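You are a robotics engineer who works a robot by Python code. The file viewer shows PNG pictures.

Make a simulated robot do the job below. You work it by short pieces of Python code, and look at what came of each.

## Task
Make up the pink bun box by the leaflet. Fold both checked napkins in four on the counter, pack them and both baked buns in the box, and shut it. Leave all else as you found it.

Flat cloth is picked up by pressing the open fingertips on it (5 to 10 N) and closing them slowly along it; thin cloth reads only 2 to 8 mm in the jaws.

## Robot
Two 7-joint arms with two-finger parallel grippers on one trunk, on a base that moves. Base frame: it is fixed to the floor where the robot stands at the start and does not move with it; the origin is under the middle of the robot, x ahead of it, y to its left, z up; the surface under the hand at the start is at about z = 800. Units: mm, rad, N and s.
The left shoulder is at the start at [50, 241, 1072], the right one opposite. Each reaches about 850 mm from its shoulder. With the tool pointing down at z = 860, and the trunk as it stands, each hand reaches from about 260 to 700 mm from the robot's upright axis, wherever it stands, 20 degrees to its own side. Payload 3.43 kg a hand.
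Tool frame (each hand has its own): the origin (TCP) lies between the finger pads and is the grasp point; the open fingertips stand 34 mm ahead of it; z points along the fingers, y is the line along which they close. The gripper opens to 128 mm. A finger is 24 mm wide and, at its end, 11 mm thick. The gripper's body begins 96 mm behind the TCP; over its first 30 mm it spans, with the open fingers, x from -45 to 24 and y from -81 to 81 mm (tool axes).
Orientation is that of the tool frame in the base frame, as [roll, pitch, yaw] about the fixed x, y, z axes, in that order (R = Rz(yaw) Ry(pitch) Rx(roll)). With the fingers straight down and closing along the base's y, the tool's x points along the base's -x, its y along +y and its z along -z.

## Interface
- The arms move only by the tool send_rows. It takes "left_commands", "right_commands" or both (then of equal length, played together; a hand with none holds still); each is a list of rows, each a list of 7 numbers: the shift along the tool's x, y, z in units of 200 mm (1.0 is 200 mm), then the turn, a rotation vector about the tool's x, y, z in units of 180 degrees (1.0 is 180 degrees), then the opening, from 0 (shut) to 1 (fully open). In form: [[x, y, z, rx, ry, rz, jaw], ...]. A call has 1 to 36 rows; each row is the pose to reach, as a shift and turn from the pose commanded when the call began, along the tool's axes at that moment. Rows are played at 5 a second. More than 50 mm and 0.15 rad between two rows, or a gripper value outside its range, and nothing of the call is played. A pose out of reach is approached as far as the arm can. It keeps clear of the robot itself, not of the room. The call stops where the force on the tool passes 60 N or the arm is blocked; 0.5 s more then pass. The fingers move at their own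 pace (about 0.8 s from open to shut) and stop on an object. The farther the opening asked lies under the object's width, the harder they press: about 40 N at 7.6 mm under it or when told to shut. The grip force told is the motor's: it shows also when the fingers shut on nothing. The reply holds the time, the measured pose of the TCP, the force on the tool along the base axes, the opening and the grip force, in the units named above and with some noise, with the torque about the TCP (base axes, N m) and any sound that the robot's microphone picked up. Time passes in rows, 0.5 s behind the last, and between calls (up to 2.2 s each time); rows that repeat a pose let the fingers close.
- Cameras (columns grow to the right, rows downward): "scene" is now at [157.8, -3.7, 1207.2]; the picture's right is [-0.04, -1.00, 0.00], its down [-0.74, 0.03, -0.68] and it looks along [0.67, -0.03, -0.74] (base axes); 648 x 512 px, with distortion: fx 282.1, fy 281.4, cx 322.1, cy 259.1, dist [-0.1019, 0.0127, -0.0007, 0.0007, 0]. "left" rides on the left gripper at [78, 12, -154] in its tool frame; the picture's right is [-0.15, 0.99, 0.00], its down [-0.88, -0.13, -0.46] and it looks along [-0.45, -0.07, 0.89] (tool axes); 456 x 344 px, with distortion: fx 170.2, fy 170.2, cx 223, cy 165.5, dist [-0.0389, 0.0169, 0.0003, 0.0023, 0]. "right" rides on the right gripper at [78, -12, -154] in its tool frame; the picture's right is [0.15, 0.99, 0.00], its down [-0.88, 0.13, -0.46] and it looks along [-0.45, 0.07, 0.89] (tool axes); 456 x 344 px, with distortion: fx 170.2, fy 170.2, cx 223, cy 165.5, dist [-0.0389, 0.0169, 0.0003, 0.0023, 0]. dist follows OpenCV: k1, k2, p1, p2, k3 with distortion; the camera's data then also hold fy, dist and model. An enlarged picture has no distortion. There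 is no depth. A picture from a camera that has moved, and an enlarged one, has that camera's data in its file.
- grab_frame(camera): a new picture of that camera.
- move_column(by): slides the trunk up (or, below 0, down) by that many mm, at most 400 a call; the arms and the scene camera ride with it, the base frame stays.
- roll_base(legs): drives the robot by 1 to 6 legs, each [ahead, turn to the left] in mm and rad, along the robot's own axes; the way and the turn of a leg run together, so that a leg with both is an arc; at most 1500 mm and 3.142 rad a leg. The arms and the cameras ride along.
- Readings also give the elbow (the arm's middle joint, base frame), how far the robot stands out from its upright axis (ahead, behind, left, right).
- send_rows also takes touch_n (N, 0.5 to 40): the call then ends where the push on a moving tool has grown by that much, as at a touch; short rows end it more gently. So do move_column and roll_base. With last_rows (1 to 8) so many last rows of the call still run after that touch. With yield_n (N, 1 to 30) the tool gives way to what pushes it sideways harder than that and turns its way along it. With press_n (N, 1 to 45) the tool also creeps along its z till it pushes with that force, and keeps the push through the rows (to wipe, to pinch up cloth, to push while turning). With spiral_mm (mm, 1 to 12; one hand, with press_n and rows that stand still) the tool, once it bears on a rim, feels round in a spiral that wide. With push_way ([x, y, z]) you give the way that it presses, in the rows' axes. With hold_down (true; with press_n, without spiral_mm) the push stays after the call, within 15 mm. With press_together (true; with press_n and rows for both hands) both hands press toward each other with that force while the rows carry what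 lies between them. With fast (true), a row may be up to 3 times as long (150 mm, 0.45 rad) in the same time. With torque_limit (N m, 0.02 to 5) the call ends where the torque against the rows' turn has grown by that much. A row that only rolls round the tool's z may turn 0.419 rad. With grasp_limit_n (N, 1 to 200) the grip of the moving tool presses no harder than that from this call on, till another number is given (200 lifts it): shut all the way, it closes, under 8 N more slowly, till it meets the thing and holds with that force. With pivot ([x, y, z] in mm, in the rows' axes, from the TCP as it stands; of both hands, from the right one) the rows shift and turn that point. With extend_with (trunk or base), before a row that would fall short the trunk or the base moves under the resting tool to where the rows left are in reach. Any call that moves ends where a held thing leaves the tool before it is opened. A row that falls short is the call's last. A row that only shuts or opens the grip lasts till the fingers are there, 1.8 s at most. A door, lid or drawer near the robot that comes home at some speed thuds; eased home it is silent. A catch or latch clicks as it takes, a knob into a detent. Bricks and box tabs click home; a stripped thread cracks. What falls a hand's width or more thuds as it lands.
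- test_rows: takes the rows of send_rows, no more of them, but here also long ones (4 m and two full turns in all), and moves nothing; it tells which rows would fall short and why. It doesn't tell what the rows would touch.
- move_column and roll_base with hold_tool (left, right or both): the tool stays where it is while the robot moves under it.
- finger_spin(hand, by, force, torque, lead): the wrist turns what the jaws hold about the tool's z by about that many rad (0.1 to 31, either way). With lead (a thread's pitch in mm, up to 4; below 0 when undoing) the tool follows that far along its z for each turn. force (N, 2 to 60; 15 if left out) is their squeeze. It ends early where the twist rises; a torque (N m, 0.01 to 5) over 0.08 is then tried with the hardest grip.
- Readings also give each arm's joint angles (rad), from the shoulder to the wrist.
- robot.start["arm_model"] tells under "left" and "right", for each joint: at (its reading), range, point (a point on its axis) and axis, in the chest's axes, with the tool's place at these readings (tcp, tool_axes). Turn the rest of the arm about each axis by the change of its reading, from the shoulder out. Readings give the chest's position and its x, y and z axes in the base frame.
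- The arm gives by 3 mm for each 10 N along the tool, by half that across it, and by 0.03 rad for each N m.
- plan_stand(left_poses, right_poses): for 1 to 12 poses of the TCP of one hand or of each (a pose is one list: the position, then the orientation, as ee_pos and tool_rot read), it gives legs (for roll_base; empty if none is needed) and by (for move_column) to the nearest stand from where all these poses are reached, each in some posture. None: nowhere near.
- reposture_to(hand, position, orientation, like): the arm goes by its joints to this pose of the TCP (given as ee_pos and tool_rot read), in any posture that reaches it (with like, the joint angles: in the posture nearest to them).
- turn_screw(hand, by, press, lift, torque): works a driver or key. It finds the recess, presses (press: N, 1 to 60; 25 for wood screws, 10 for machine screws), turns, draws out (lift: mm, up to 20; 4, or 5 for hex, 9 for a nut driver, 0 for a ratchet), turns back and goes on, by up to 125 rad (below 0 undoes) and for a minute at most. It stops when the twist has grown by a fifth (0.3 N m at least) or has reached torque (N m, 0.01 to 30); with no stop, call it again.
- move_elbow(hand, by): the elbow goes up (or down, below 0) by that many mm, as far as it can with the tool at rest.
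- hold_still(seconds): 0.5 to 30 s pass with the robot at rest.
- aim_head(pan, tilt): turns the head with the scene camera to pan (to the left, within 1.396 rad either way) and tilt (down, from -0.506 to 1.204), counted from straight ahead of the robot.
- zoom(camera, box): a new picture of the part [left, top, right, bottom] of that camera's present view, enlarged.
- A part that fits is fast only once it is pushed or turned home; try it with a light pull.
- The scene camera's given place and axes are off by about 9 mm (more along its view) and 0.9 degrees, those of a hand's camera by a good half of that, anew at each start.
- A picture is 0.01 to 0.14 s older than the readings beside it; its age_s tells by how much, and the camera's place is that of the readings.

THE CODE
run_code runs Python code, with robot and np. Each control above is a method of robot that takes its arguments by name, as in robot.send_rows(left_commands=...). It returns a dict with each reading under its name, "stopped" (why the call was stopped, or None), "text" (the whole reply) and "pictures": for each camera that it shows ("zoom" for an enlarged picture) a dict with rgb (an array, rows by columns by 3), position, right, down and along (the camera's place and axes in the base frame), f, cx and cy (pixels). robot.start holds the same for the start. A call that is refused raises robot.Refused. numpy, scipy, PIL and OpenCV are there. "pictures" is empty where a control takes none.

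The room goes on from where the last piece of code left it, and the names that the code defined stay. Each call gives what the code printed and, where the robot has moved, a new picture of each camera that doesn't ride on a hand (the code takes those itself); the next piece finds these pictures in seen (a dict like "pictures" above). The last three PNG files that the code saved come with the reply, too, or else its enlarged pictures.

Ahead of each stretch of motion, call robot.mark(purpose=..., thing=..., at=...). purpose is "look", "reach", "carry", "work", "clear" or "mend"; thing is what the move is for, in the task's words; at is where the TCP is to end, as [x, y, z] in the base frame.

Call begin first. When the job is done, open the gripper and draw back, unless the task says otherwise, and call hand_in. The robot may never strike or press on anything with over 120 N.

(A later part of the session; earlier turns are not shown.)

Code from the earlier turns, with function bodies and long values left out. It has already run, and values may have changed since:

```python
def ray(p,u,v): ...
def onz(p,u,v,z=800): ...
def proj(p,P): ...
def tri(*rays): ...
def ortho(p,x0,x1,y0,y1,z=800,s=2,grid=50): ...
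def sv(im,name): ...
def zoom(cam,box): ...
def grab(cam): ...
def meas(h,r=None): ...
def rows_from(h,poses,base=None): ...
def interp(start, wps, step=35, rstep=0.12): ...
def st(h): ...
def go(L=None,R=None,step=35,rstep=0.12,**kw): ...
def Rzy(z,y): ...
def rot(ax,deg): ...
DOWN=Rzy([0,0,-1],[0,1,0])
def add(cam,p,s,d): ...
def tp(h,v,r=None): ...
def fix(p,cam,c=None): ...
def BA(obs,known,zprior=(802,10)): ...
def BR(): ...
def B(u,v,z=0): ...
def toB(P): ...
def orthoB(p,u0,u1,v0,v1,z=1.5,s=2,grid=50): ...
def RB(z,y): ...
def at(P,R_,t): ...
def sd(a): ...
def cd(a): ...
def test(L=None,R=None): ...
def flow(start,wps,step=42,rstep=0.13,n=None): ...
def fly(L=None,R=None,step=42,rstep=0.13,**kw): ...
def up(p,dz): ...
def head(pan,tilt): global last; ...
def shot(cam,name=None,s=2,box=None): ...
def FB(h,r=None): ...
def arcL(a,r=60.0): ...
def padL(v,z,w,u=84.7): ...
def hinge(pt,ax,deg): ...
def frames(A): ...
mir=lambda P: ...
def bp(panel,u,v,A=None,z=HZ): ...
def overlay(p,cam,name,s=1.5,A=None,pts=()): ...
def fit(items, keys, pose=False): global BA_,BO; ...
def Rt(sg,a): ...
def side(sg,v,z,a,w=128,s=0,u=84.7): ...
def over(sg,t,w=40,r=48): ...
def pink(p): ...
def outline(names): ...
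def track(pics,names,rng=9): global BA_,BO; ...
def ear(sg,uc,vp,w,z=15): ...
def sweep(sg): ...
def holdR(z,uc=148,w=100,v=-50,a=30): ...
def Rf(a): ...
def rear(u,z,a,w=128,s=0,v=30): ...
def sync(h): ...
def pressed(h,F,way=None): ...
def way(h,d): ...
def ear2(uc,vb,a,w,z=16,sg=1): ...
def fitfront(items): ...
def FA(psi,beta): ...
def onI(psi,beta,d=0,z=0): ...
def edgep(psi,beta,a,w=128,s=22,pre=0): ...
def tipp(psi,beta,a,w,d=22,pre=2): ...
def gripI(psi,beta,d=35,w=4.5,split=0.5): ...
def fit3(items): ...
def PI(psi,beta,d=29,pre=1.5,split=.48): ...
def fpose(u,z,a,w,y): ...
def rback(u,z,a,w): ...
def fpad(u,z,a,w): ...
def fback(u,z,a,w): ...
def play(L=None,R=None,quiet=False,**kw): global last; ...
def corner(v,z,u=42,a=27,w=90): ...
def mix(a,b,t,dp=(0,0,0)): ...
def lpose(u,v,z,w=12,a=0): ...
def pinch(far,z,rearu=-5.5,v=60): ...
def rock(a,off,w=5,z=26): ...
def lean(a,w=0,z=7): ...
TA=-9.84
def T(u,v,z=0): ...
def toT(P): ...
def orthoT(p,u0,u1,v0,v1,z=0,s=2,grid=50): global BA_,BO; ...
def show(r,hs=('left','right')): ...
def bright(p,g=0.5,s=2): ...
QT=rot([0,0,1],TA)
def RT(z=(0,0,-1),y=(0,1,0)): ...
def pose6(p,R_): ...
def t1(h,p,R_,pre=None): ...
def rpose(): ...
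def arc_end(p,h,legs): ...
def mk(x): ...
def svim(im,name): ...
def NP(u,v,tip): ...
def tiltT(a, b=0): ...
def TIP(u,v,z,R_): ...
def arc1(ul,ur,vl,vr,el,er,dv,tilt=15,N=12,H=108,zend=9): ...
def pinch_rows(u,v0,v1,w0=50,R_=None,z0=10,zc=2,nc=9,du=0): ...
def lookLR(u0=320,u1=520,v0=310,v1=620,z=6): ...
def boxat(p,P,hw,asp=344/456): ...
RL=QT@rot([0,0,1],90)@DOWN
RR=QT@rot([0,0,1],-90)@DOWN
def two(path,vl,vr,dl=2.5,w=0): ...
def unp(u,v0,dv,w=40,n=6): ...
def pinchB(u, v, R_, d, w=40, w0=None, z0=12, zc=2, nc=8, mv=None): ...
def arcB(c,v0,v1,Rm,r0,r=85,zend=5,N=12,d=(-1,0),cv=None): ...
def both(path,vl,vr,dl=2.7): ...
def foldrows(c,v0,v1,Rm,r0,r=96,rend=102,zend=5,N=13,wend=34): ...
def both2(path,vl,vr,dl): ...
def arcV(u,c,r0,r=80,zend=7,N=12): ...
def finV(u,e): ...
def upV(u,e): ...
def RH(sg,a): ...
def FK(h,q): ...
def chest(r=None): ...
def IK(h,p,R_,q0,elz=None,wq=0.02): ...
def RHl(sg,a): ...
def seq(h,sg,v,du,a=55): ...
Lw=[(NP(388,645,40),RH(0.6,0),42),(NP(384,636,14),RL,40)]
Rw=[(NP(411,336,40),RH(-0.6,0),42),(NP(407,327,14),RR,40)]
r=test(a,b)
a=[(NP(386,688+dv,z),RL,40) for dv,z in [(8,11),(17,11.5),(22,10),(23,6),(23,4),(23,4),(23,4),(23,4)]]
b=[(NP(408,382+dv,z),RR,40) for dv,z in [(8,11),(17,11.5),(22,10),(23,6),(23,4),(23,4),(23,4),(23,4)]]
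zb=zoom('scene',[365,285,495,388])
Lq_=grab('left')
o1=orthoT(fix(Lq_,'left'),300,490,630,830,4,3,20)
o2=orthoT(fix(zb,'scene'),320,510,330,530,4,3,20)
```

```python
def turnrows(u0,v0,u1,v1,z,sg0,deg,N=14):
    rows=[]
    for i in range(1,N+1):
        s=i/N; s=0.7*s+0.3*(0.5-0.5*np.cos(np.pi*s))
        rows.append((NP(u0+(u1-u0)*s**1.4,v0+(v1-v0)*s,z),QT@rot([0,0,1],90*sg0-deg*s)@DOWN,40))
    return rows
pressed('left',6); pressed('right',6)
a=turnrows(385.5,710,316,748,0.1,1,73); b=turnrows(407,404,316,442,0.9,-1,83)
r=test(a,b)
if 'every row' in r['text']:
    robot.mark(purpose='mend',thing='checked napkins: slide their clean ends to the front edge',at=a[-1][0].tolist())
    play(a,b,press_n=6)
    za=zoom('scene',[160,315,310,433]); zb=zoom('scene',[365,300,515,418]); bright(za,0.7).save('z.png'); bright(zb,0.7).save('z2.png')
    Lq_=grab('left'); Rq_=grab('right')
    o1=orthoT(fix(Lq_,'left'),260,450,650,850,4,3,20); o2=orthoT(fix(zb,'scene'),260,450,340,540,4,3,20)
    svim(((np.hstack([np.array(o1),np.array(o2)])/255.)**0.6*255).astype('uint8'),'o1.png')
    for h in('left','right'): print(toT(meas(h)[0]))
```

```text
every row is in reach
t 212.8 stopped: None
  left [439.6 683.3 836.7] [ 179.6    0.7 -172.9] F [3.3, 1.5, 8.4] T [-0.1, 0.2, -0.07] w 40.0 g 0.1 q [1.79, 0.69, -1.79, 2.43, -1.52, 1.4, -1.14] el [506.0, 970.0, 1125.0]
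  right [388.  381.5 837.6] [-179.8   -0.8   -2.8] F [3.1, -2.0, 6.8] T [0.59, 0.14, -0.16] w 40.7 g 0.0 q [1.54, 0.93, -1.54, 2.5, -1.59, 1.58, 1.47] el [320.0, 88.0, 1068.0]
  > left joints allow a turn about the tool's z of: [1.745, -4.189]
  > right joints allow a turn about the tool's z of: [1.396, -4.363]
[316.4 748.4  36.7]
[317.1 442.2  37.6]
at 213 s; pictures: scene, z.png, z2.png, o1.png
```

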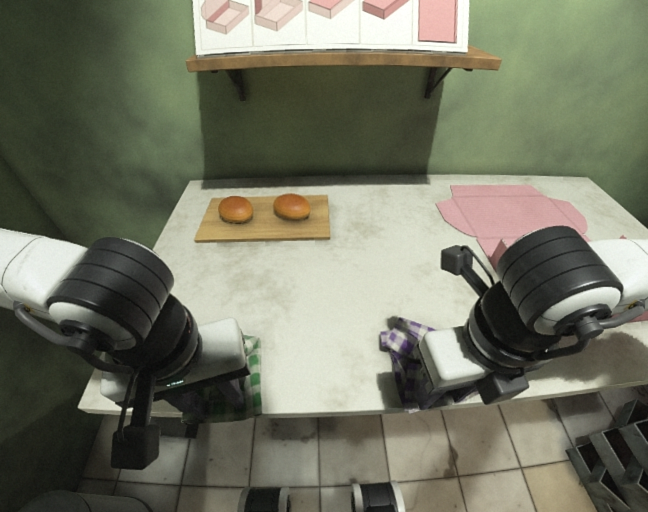

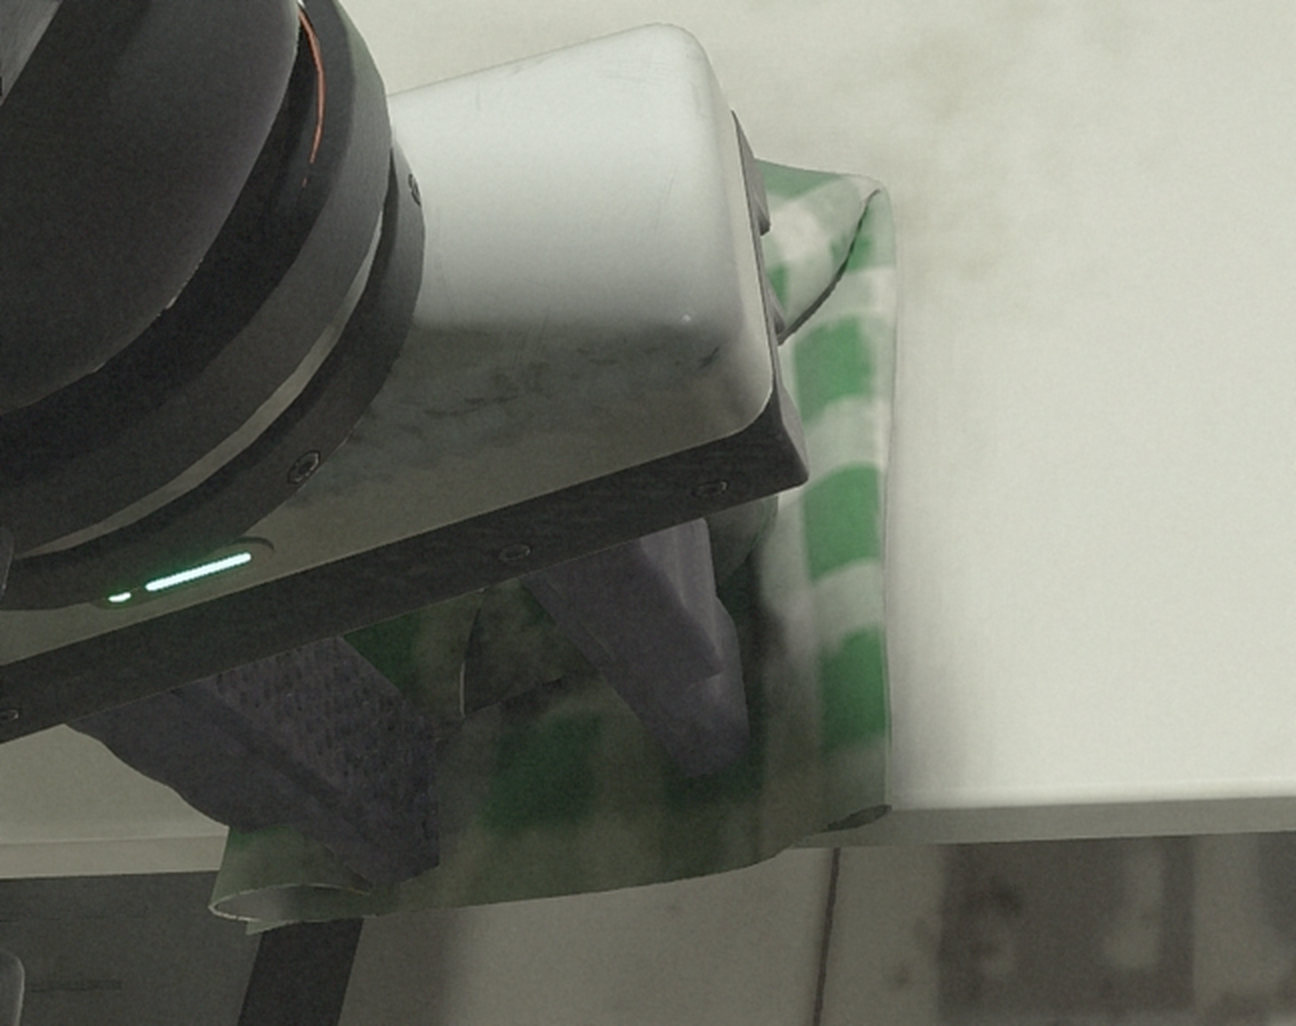

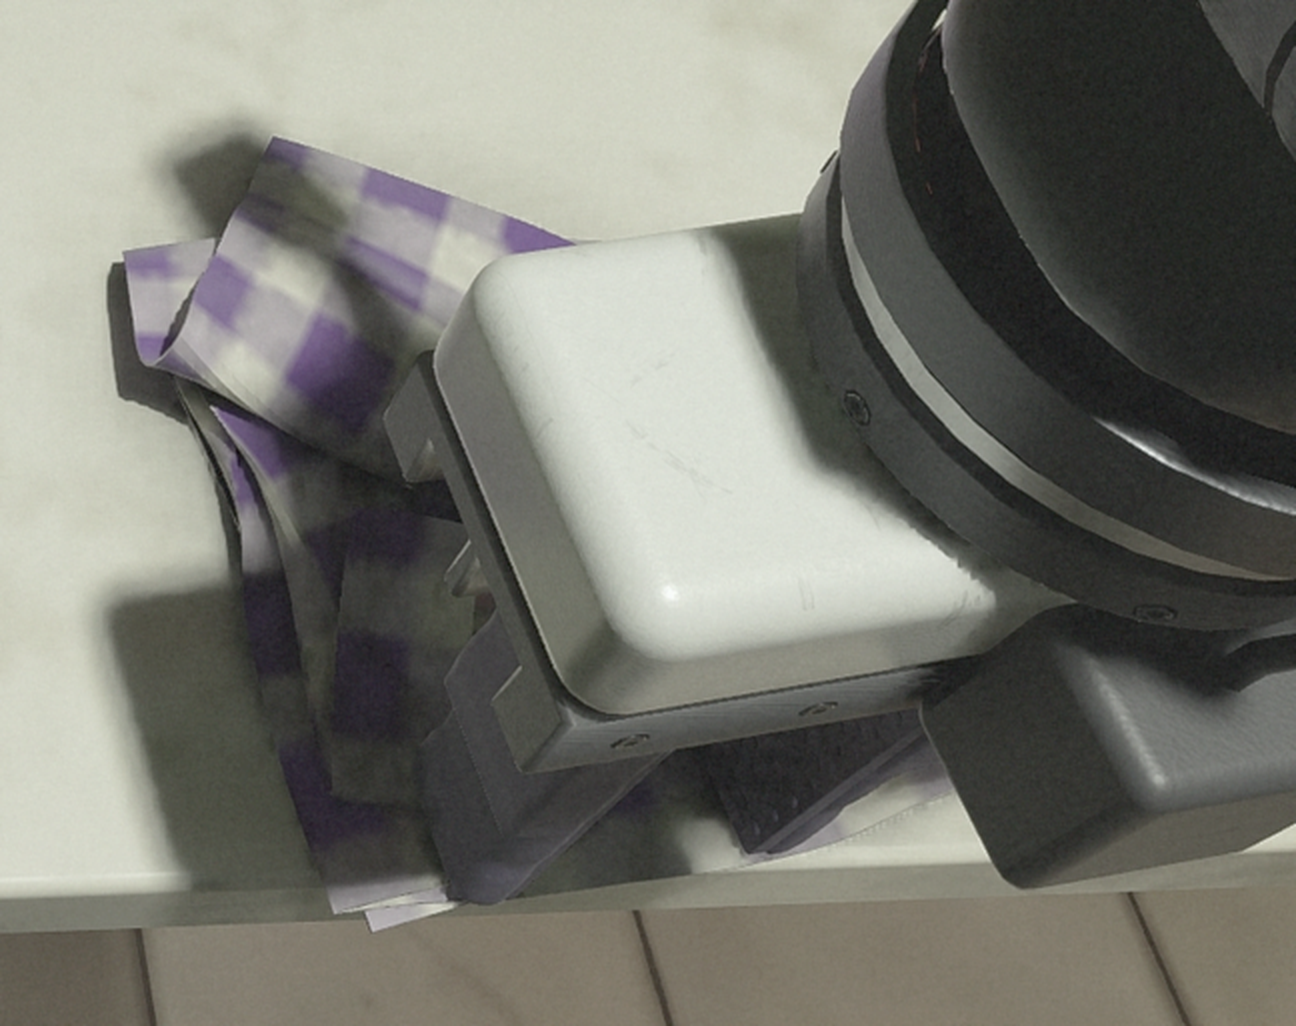

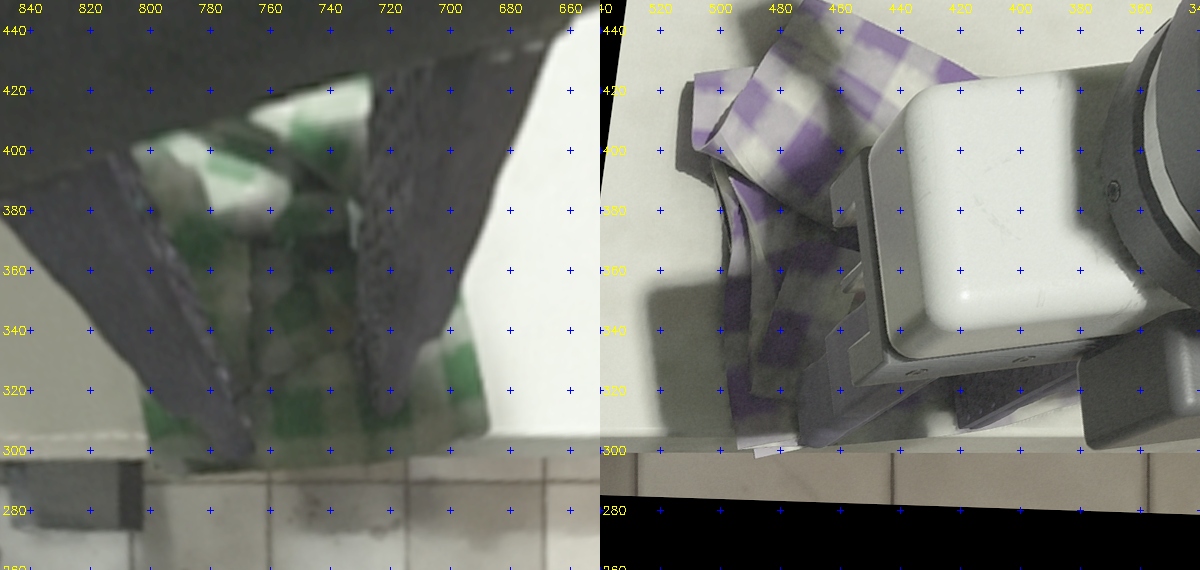

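```python
pressed('left',6); pressed('right',6)
def RY(yaw,a=0): return QT@rot([0,1,0],-a)@rot([0,0,1],yaw)@DOWN
a=[];b=[]
for s in (0.25,0.55,0.85,1,1):
    Ra=RY(17-5*s,0); Rb_=RY(-173-6*s,-5*s)
    a.append((TIP(316.4-10*s,748,1.0,Ra),Ra,40)); b.append((TIP(317-19*s,442,2.2,Rb_),Rb_,40))
Lw=[(TIP(306.4,748,14,Ra),Ra,40),(TIP(322,750,60,RY(50)),RY(50),48),(TIP(340,755,90,RY(90)),RY(90),56)]
Rw=[(TIP(298,442,15,Rb_),Rb_,40),(TIP(322,444,60,RY(-138,-2)),RY(-138,-2),48),(TIP(340,450,90,RY(-90)),RY(-90),56)]
a2=flow(a[-1],Lw,30,0.14); b2=flow(b[-1],Rw,30,0.14); n=max(len(a2),len(b2)); a2=flow(a[-1],Lw,30,0.14,n); b2=flow(b[-1],Rw,30,0.14,n)
r=test(a+a2,b+b2)
if 'every row' in r['text']:
    robot.mark(purpose='mend',thing='checked napkins: slide their clean ends over the front edge',at=a[-1][0].tolist())
    play(a,b)
    robot.mark(purpose='clear',thing='checked napkins',at=a2[-1][0].tolist())
    play(a2,b2)
    Lq_=grab('left'); Rq_=grab('right')
    o1=orthoT(fix(Lq_,'left'),260,450,650,850,2,3,20); o2=orthoT(fix(Rq_,'right'),260,450,340,540,2,3,20)
    svim(((np.hstack([np.array(o1),np.array(o2)])/255.)**0.6*255).astype('uint8'),'o1.png')
```

```text
every row is in reach
t 213.8 stopped: None
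  left [429.9 685.6 837.3] [-179.8    0.1 -177.8] F [3.9, 0.4, 2.3] T [0.09, 0.48, -0.08] w 40.3 g 0.0 q [1.79, 0.7, -1.78, 2.46, -1.52, 1.4, -1.21] el [504.0, 974.0, 1123.0]
  right [371.9 385.  838.6] [180.    5.4  -8.8] F [3.1, 0.0, 6.6] T [0.29, 0.22, -0.11] w 40.7 g 0.0 q [1.53, 0.92, -1.53, 2.48, -1.48, 1.6, 1.56] el [323.0, 89.0, 1067.0]
  > left joints allow a turn about the tool's z of: [1.745, -4.189]
  > right joints allow a turn about the tool's z of: [1.396, -4.538]
t 217.0 stopped: None
  left [464.  687.2 924.7] [ 180.    -0.5 -100. ] F [-0.9, 1.2, -1.2] T [-0.38, -0.14, -0.07] w 57.2 g 0.1 q [2.05, 0.75, -1.72, 2.31, -1.19, 1.47, -0.07] el [477.0, 989.0, 1182.0]
  right [412.1 386.  923.9] [-179.5    0.7   80.2] F [-0.3, -1.2, -0.2] T [0.1, -0.03, -0.1] w 55.7 g 0.0 q [1.63, 0.83, -1.28, 2.35, -1.3, 1.79, -0.01] el [344.0, 104.0, 1094.0]
  > left joints allow a turn about the tool's z of: [2.967, -3.665]
  > right joints allow a turn about the tool's z of: [3.142, -2.967]
at 217 s; pictures: scene, o1.png
```

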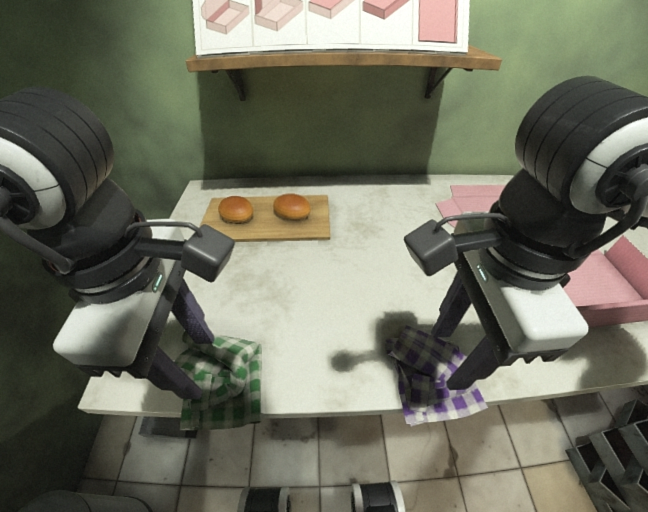

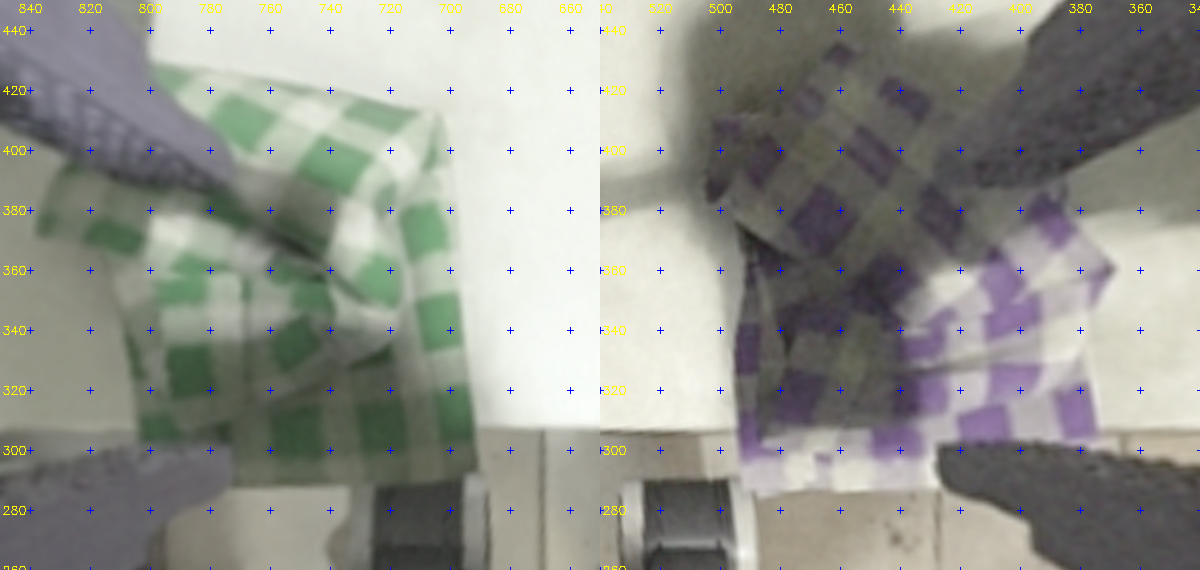

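```python
robot.mark(purpose='reach',thing='checked napkins, overhanging ends',at=NP(60,755,90).tolist())
last=robot.roll_base(legs=[[-280.0,0.0]]); show(last); sync('left');sync('right')
p,h=rpose(); print(toT([*p,800]),np.degrees(h)-TA)
A_=58
Rl=RH(1,A_); Rr=RH(-1,A_)
Lw=[(TIP(170,760,55,RH(1,25)),RH(1,25),56),(TIP(272,764,-2,Rl),Rl,56)]
Rw=[(TIP(170,452,55,RH(-1,25)),RH(-1,25),56),(TIP(272,454,-2,Rr),Rr,56)]
a=flow(st('left'),Lw); b=flow(st('right'),Rw,n=len(a))
r=test(a,b)
print([np.round(toT(p+34*R_[:,2])).tolist() for p,R_,w in a])
```

```text
t 219.2 stopped: None
  left [189.1 730.8 924.7] [ 180.    -0.5 -100.1] F [-0.2, 2.0, -0.3] T [-0.39, -0.04, 0.05] w 57.2 g 0.1 q [2.05, 0.75, -1.72, 2.31, -1.19, 1.47, -0.07] el [202.0, 1032.0, 1182.0]
  right [136.8 429.8 924.4] [-179.5    0.7   80.1] F [2.2, -0.7, -0.7] T [0.08, 0.46, -0.12] w 55.7 g 0.0 q [1.63, 0.83, -1.28, 2.35, -1.29, 1.79, -0.0] el [69.0, 148.0, 1094.0]
[-237.2  613.4    0. ] 0.6153794983937448
every row is in reach
[[81.0, 754.0, 85.0], [114.0, 756.0, 75.0], [145.0, 758.0, 65.0], [173.0, 760.0, 54.0], [199.0, 762.0, 42.0], [223.0, 763.0, 30.0], [245.0, 763.0, 17.0], [265.0, 764.0, 4.0], [272.0, 764.0, -2.0]]
at 219 s; pictures: scene
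```

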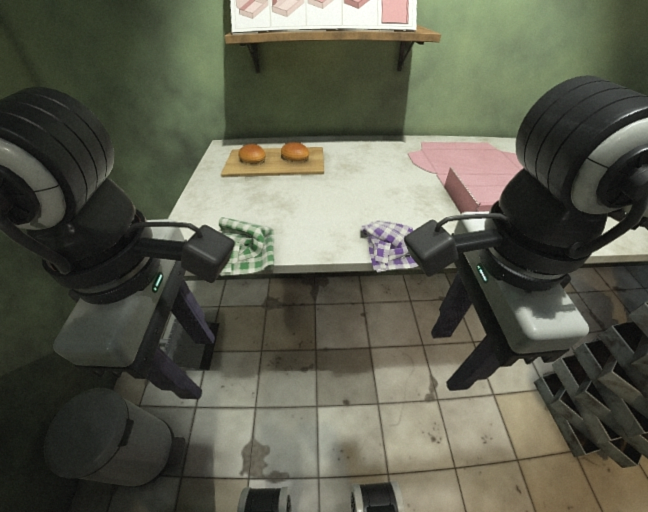

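```python
Zt1=zoom('scene',[200,205,300,284]); Zt2=zoom('scene',[345,205,445,284])
robot.mark(purpose='reach',thing='checked napkins, overhanging ends',at=a[-1][0].tolist())
play(a,b)
Lq_=zoom('left',[140,60,340,211]); Rq_=zoom('right',[120,60,320,211]); bright(Lq_,0.7).save('l1.png'); bright(Rq_,0.7).save('r1.png')
bright(Zt2,0.7).save('z.png')
```

```text
t 222.6 stopped: None
  left [369.7 711.4 815.9] [-122.     0.1 -100. ] F [3.3, 0.8, -2.9] T [0.17, -0.42, 0.06] w 57.2 g 0.1 q [1.93, 0.39, -2.52, 2.31, -2.87, 1.36, 0.83] el [250.0, 933.0, 1163.0]
  right [317.  405.2 815.5] [122.3   0.3  80.1] F [1.9, -1.6, 1.0] T [0.0, 0.46, 0.13] w 55.7 g 0.0 q [1.96, 0.4, -2.56, 2.34, -2.86, 1.37, 0.87] el [137.0, 244.0, 1169.0]
  > left joints allow a turn about the tool's z of: [3.84, -2.269]
  > right joints allow a turn about the tool's z of: [2.094, -3.84]
at 223 s; pictures: scene, l1.png, r1.png, z.png
```

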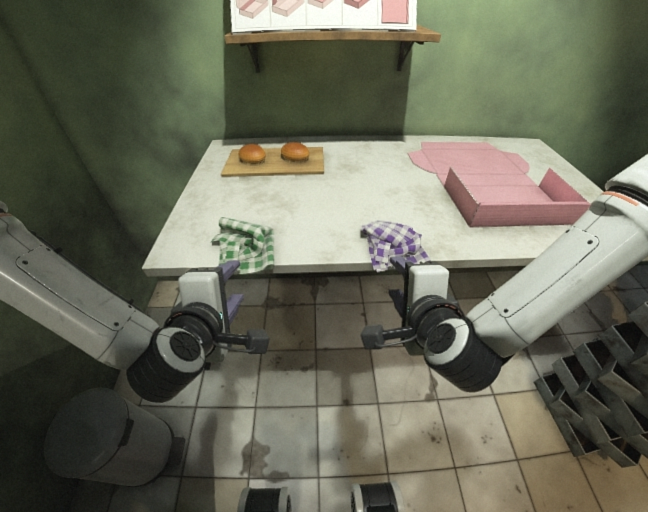

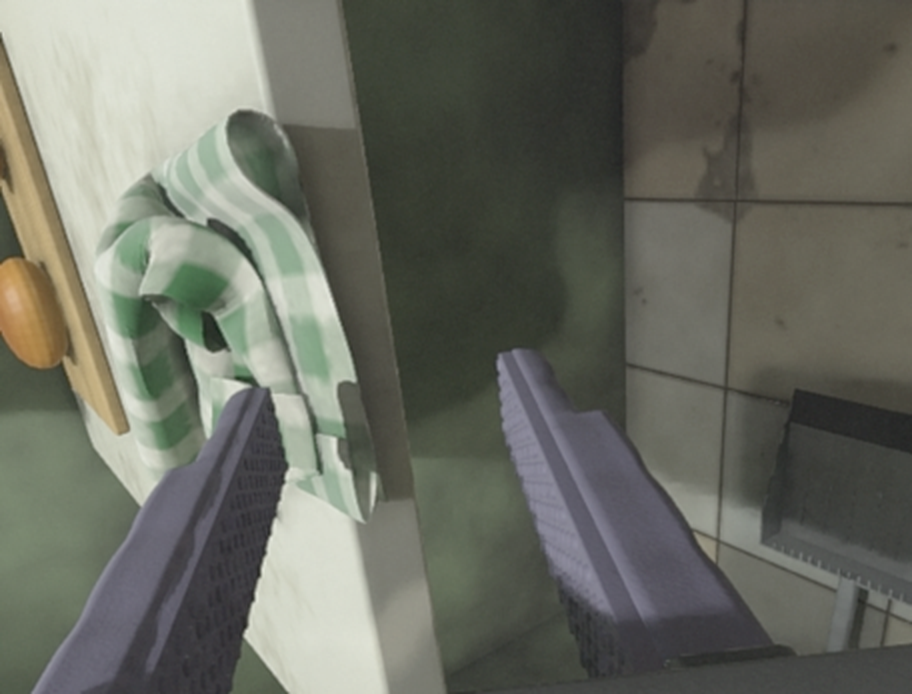

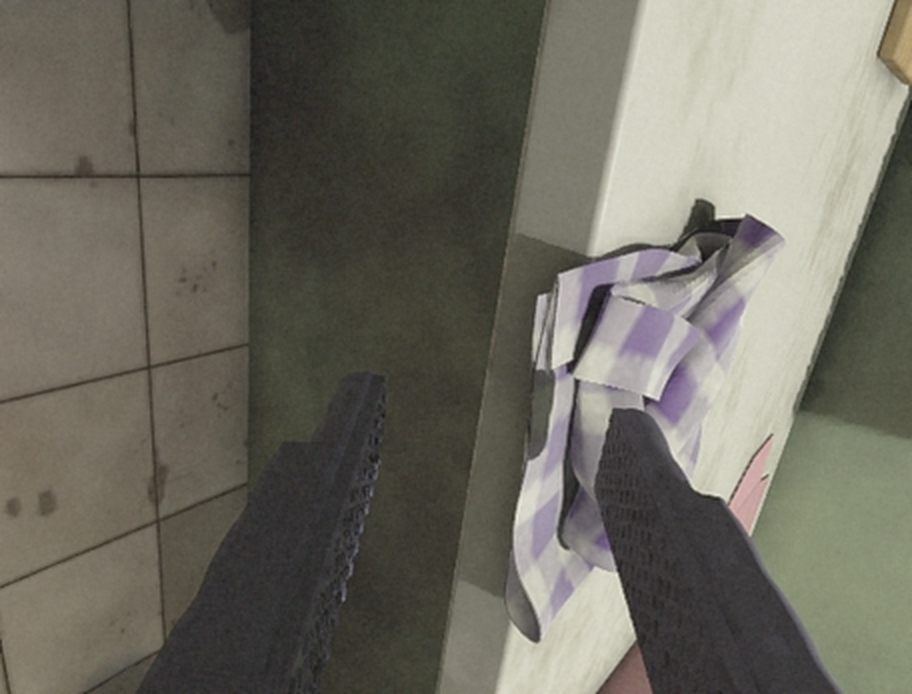

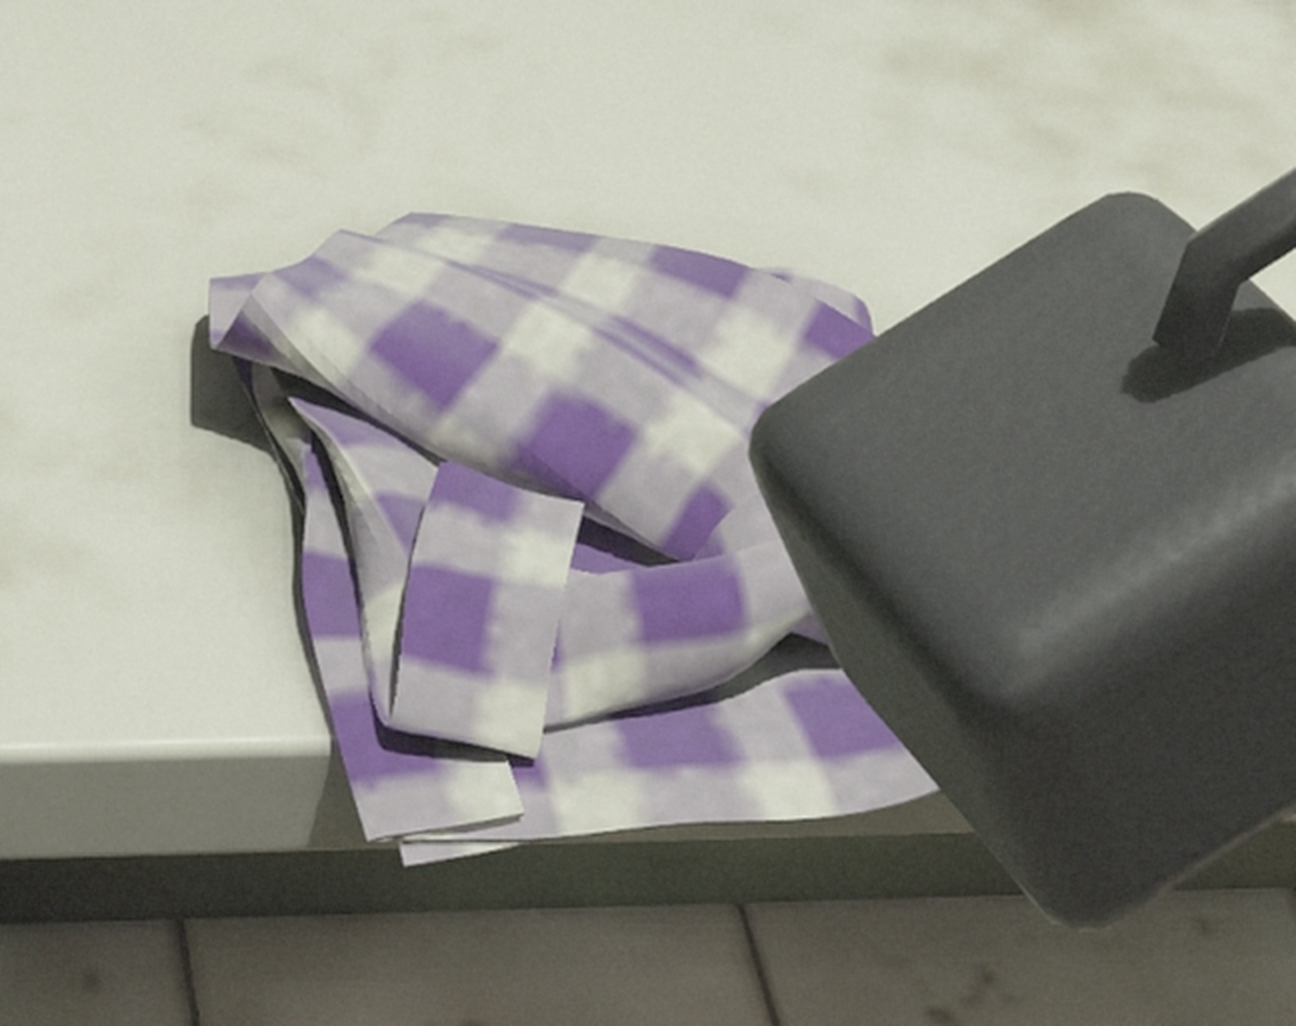

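```python
o1=orthoT(fix(Lq_,'left'),270,350,690,810,1,5,10); o2=orthoT(fix(Rq_,'right'),270,350,375,495,1,5,10)
o3=orthoT(fix(Zt1,'scene'),270,350,690,810,1,5,10); o4=orthoT(fix(Zt2,'scene'),270,350,375,495,1,5,10)
svim(((np.vstack([np.hstack([np.array(o1),np.array(o2)]),np.hstack([np.array(o3),np.array(o4)])])/255.)**0.7*255).astype('uint8'),'o1.png')
for p,c in((Lq_,'left'),(Rq_,'right'),(Zt1,'scene')): print(np.round(toT(fix(p,c)['position'])))
```

```text
[110. 691.  86.]
[113. 529.  79.]
[-75. 604. 421.]
at 223 s; pictures: o1.png
```

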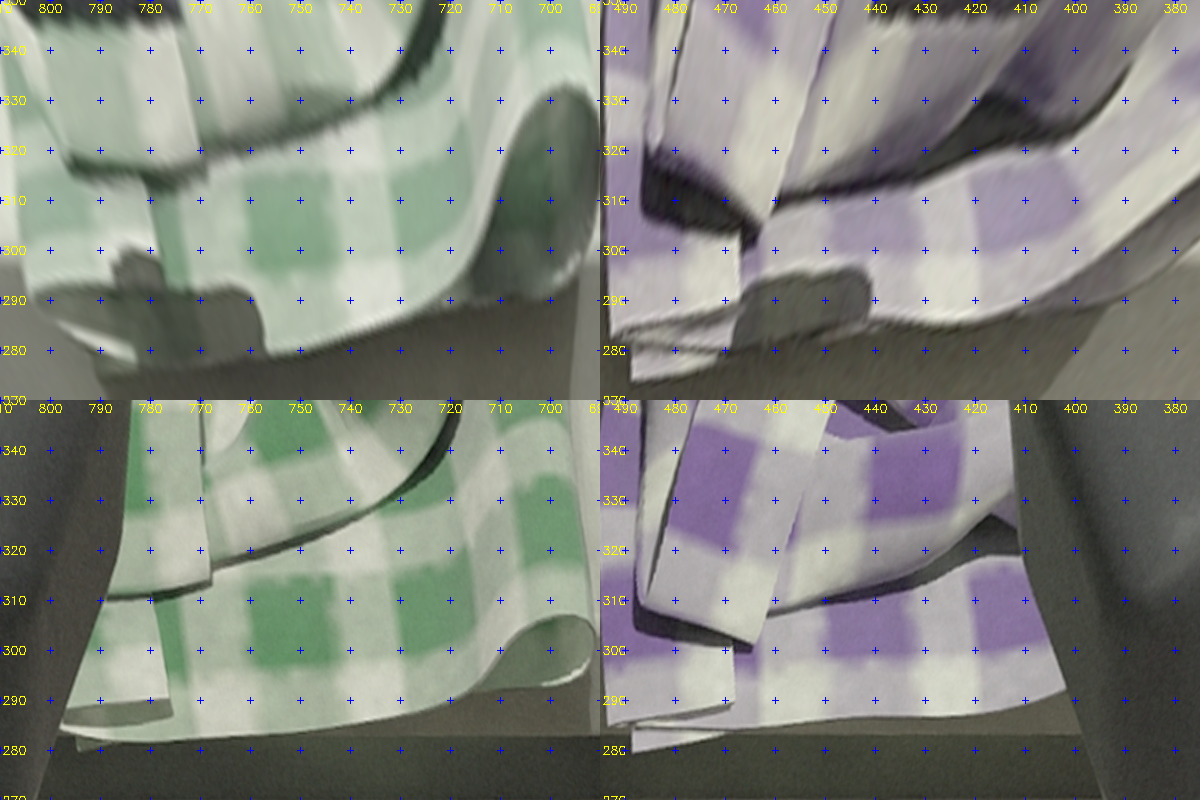

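```python
a=[(TIP(u,v,z,Rl),Rl,w) for u,v,z,w in [(278,761,-1,38),(286,758,0,26),(293,757,1,22),(297.5,757,1,22),(300.5,757,1,12),(303.5,757,1.5,0),(303.5,757,1.5,0),(303.5,757,1.5,0)]]
b=[(TIP(u,v,z,Rr),Rr,w) for u,v,z,w in [(278,447,-1,38),(286,441,1,26),(292,438,2.5,22),(296.5,438,2.5,22),(299.5,438,2.5,12),(302.5,438,2,0),(302.5,438,2,0),(302.5,438,2,0)]]
r=test(a,b)
if 'every row' in r['text']:
    robot.mark(purpose='reach',thing='checked napkins, both layers of the overhanging ends',at=a[-1][0].tolist())
    play(a,b)
    Lq_=zoom('left',[160,90,300,196]); Rq_=zoom('right',[160,90,300,196]); bright(Lq_,0.7).save('l1.png'); bright(Rq_,0.7).save('r1.png')
```

```text
right hand would fall short: row 1, 2, 3, 4, 5, 6, 7 (row 1: joint 3, 5 at its end (1 is at the shoulder); short by 9.0 mm and 0.0 rad; another posture of the arm reaches the last pose; with extend_with the robot looks for a place from which the rows are in reach)
at 223 s; pictures: scene
```

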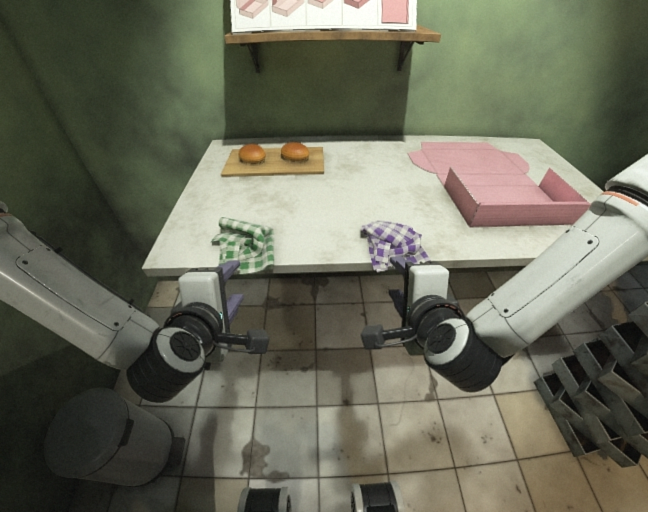

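```python
def rowsA(sg,path): return [(TIP(u,v,z,RH(sg,a_)),RH(sg,a_),w) for u,v,z,w,a_ in path]
a=rowsA(1,[(278,761,-1,38,56.5),(286,758,0,26,56),(292.5,757,1,22,56),(297,757,0.5,22,56),(300.3,757,1,12,56),(303.5,757,1.5,0,56),(303.5,757,1.5,0,56),(303.5,757,1.5,0,56)])
b=rowsA(-1,[(278,449,-1,38,55),(286,442,1,26,54),(292,438,2.5,22,54),(296,438,2,22,54),(299.2,438,2,12,54),(302.5,438,2,0,54),(302.5,438,2,0,54),(302.5,438,2,0,54)])
r=test(a,b)
if 'every row' in r['text']:
    robot.mark(purpose='reach',thing='checked napkins, both layers of the overhanging ends',at=a[-1][0].tolist())
    play(a,b)
    Lq_=zoom('left',[160,90,300,196]); Rq_=zoom('right',[160,90,300,196]); bright(Lq_,0.7).save('l1.png'); bright(Rq_,0.7).save('r1.png')
```

```text
every row is in reach
t 224.2 stopped: None
  left [398.4 699.  820.5] [-124.    0. -100.] F [-0.4, 3.0, -2.1] T [-0.16, -0.25, -0.27] w 2.0 g 39.9 q [1.85, 0.51, -2.34, 2.21, -2.8, 1.28, 0.59] el [247.0, 967.0, 1136.0]
  right [343.9 384.  821.1] [126.2   0.2  80. ] F [-3.6, -0.9, -0.5] T [-0.1, -0.09, 0.07] w 2.0 g 39.6 q [1.94, 0.61, -2.44, 2.26, -2.79, 1.21, 0.59] el [104.0, 193.0, 1153.0]
  > left joints allow a turn about the tool's z of: [3.84, -2.618]
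  > right joints allow a turn about the tool's z of: [2.793, -3.665]
  >> left_mean force: [-0.09, 2.95, -1.98]
  >> right_mean force: [-3.29, -0.88, -0.3]
at 224 s; pictures: scene, l1.png, r1.png
```

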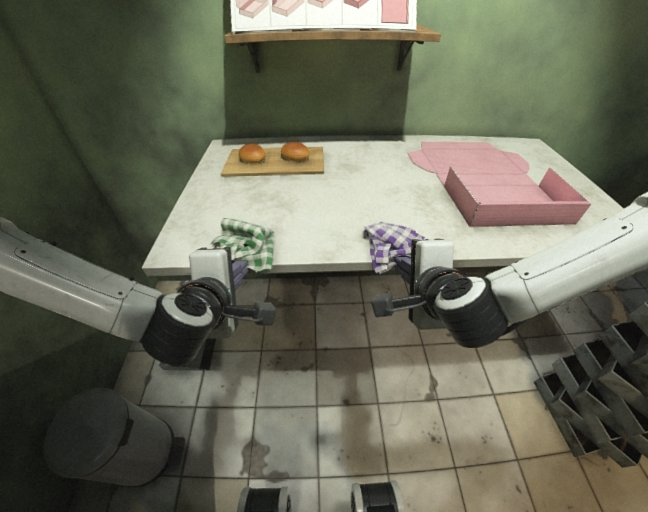

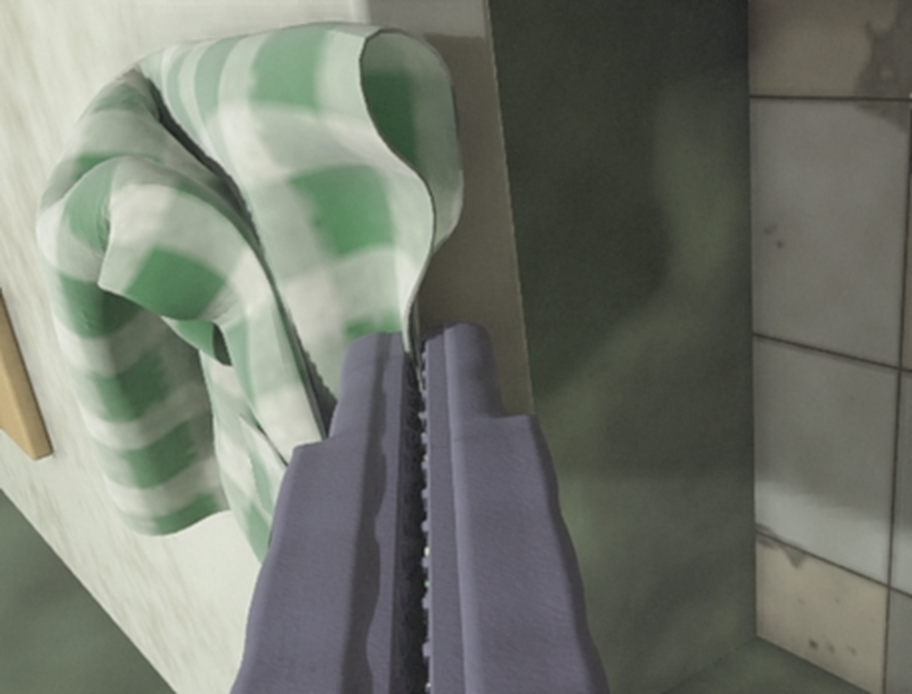

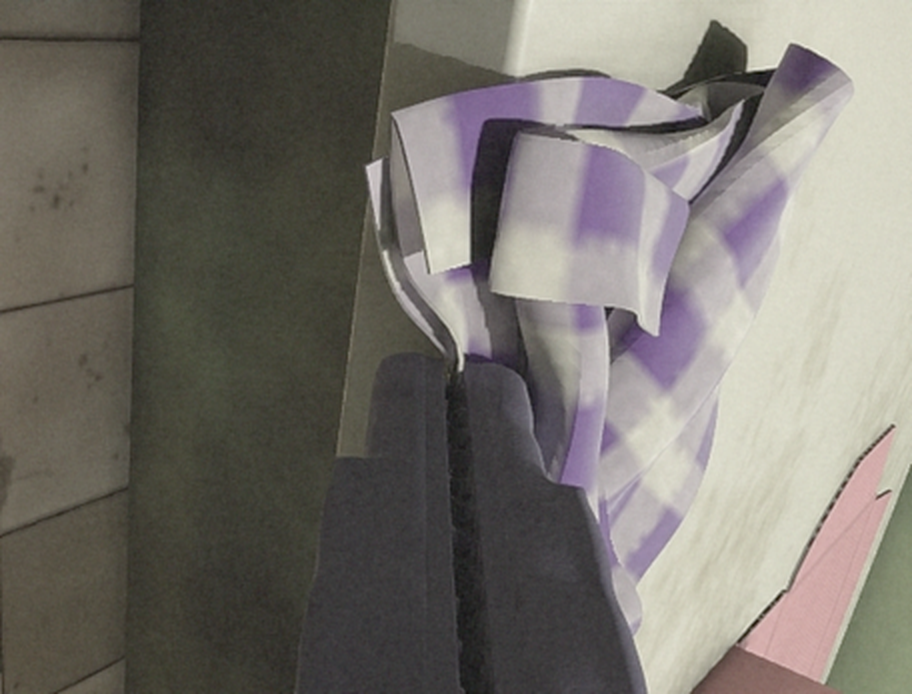

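```python
Lw=[(TIP(312,757,130,RH(1,54)),RH(1,54),0),(TIP(292,757,270,RH(1,52)),RH(1,52),0)]
Rw=[(TIP(312,438,130,RH(-1,53)),RH(-1,53),0),(TIP(292,438,270,RH(-1,52)),RH(-1,52),0)]
a=flow(st('left'),Lw,26); b=flow(st('right'),Rw,26,n=len(a))
r=test(a,b)
if 'every row' in r['text']:
    robot.mark(purpose='mend',thing='checked napkins: let the strips hang straight',at=a[-1][0].tolist())
    play(a,b)
    Lq_=grab('left'); Rq_=grab('right'); bright(Lq_,0.7).save('l1.png'); bright(Rq_,0.7).save('r1.png')
    bright(zoom('scene',[170,60,470,297]),0.7).save('z.png')
```

```text
every row is in reach
t 227.7 stopped: None
  left [ 390.4  700.7 1090.6] [-128.2   -0.1  -99.8] F [3.5, 1.5, -3.1] T [0.01, -0.16, -0.15] w 2.0 g 40.0 q [2.45, 0.69, -1.94, 2.14, -1.8, 1.25, -0.09] el [151.0, 1026.0, 1263.0]
  right [ 336.6  385.9 1090.4] [127.8   0.   80.1] F [0.4, -1.3, -1.4] T [-0.02, 0.08, -0.05] w 2.0 g 39.8 q [2.45, 0.82, -1.94, 2.19, -1.83, 1.28, -0.15] el [-4.0, 161.0, 1243.0]
  > left joints allow a turn about the tool's z of: [2.967, -3.142]
  > right joints allow a turn about the tool's z of: [3.142, -2.793]
at 228 s; pictures: scene, l1.png, r1.png, z.png
```

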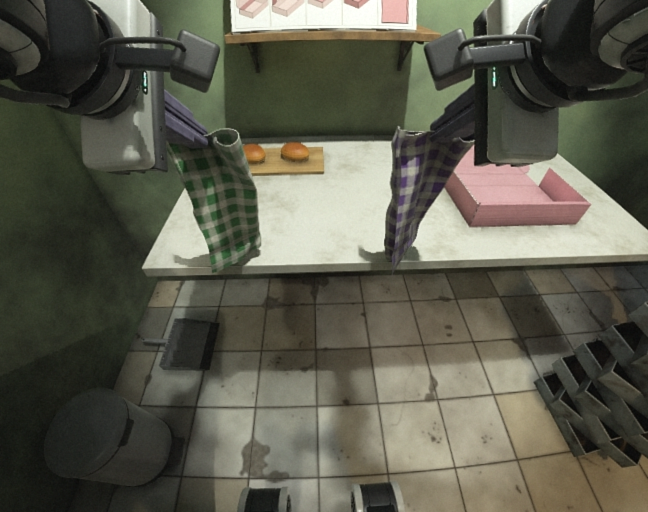

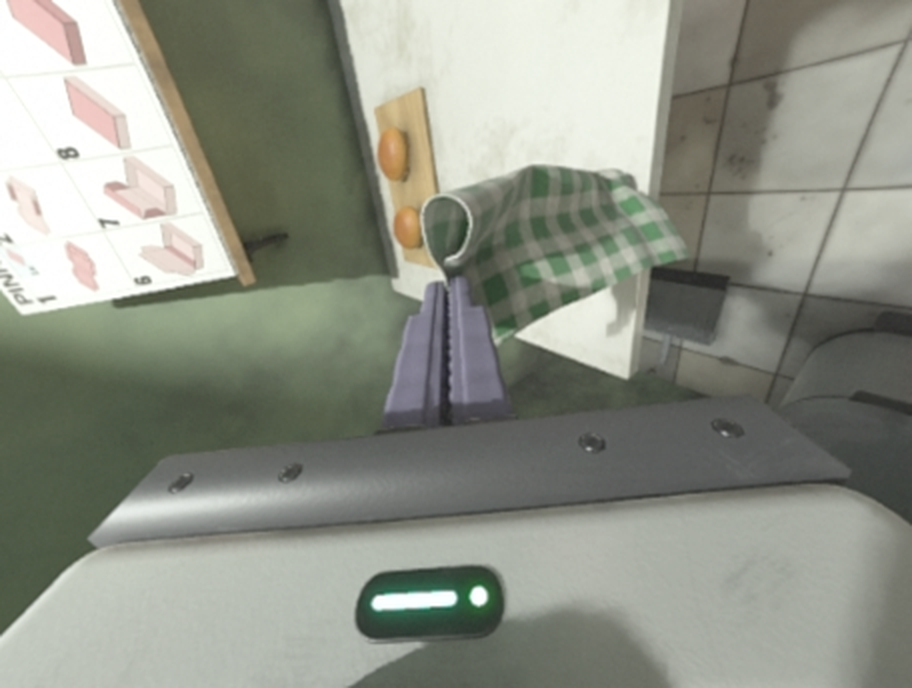

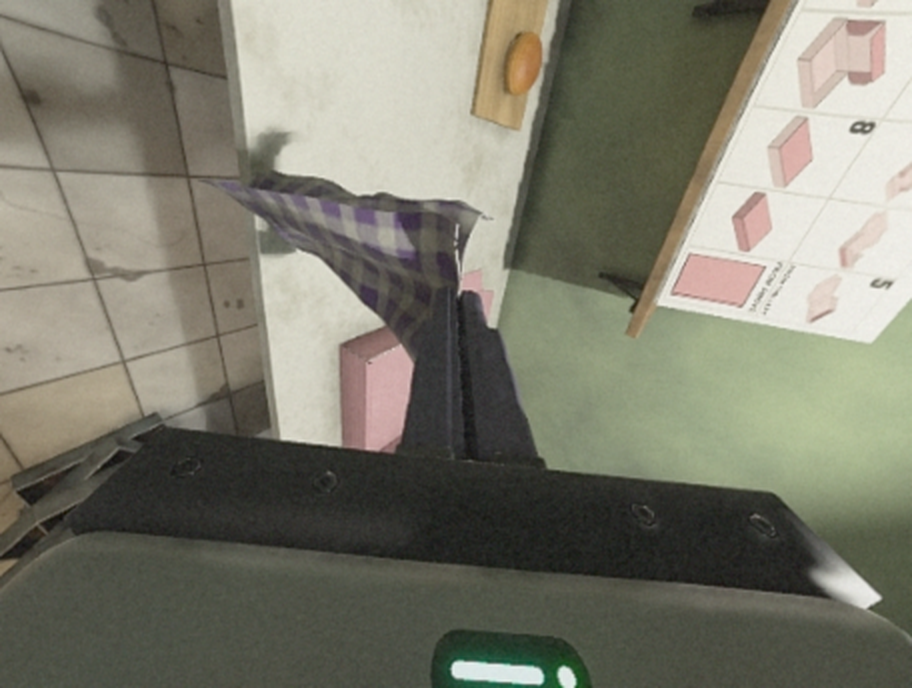

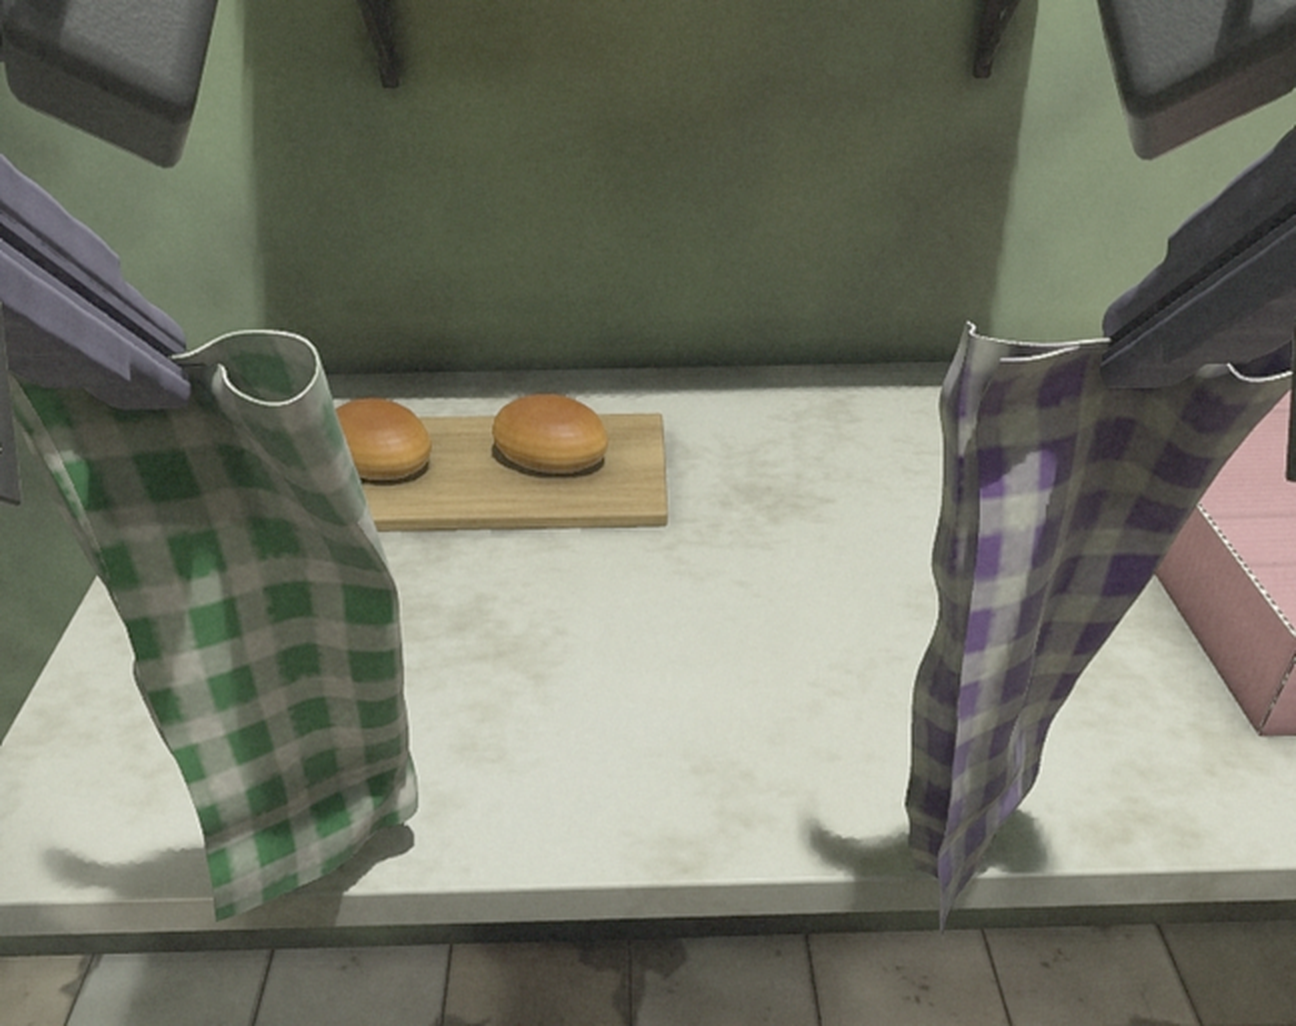

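```python
def wp(sg,v,path): return [(TIP(u,v,z,RH(sg,a_)),RH(sg,a_),0) for u,z,a_ in path]
path=[(240,262,42),(222,200,36),(240,125,34),(310,92,32),(400,66,30),(470,50,30)]
a=flow(st('left'),wp(1,757,path),24); b=flow(st('right'),wp(-1,438,path),24,n=len(a))
r=test(a,b); print(len(a))
if 'every row' in r['text']:
    robot.mark(purpose='mend',thing='checked napkins: lay the strips on the counter',at=a[-1][0].tolist())
    play(a,b)
    Lq_=grab('left'); Rq_=grab('right'); bright(Lq_,0.7).save('l1.png'); bright(Rq_,0.7).save('r1.png')
    Zs_=zoom('scene',[185,130,465,351]); bright(Zs_,0.7).save('z.png')
```

```text
every row is in reach
19
t 234.6 stopped: None
  left [575.7 668.7 879.3] [-150.1   -0.1  -99.9] F [1.0, -0.3, -2.1] T [0.05, -0.04, 0.17] w 2.0 g 40.3 q [1.83, 0.32, -2.02, 1.15, -1.59, 0.98, -0.69] el [260.0, 906.0, 1143.0]
  right [521.2 353.6 878.7] [149.9   0.1  80.4] F [-0.2, 0.5, 1.2] T [-0.23, 0.02, -0.22] w 2.0 g 40.7 q [1.84, 0.43, -2.03, 1.22, -1.62, 0.97, -0.7] el [142.0, 240.0, 1143.0]
  > left joints allow a turn about the tool's z of: [2.269, -3.665]
  > right joints allow a turn about the tool's z of: [3.665, -2.269]
at 235 s; pictures: scene, l1.png, r1.png, z.png
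```

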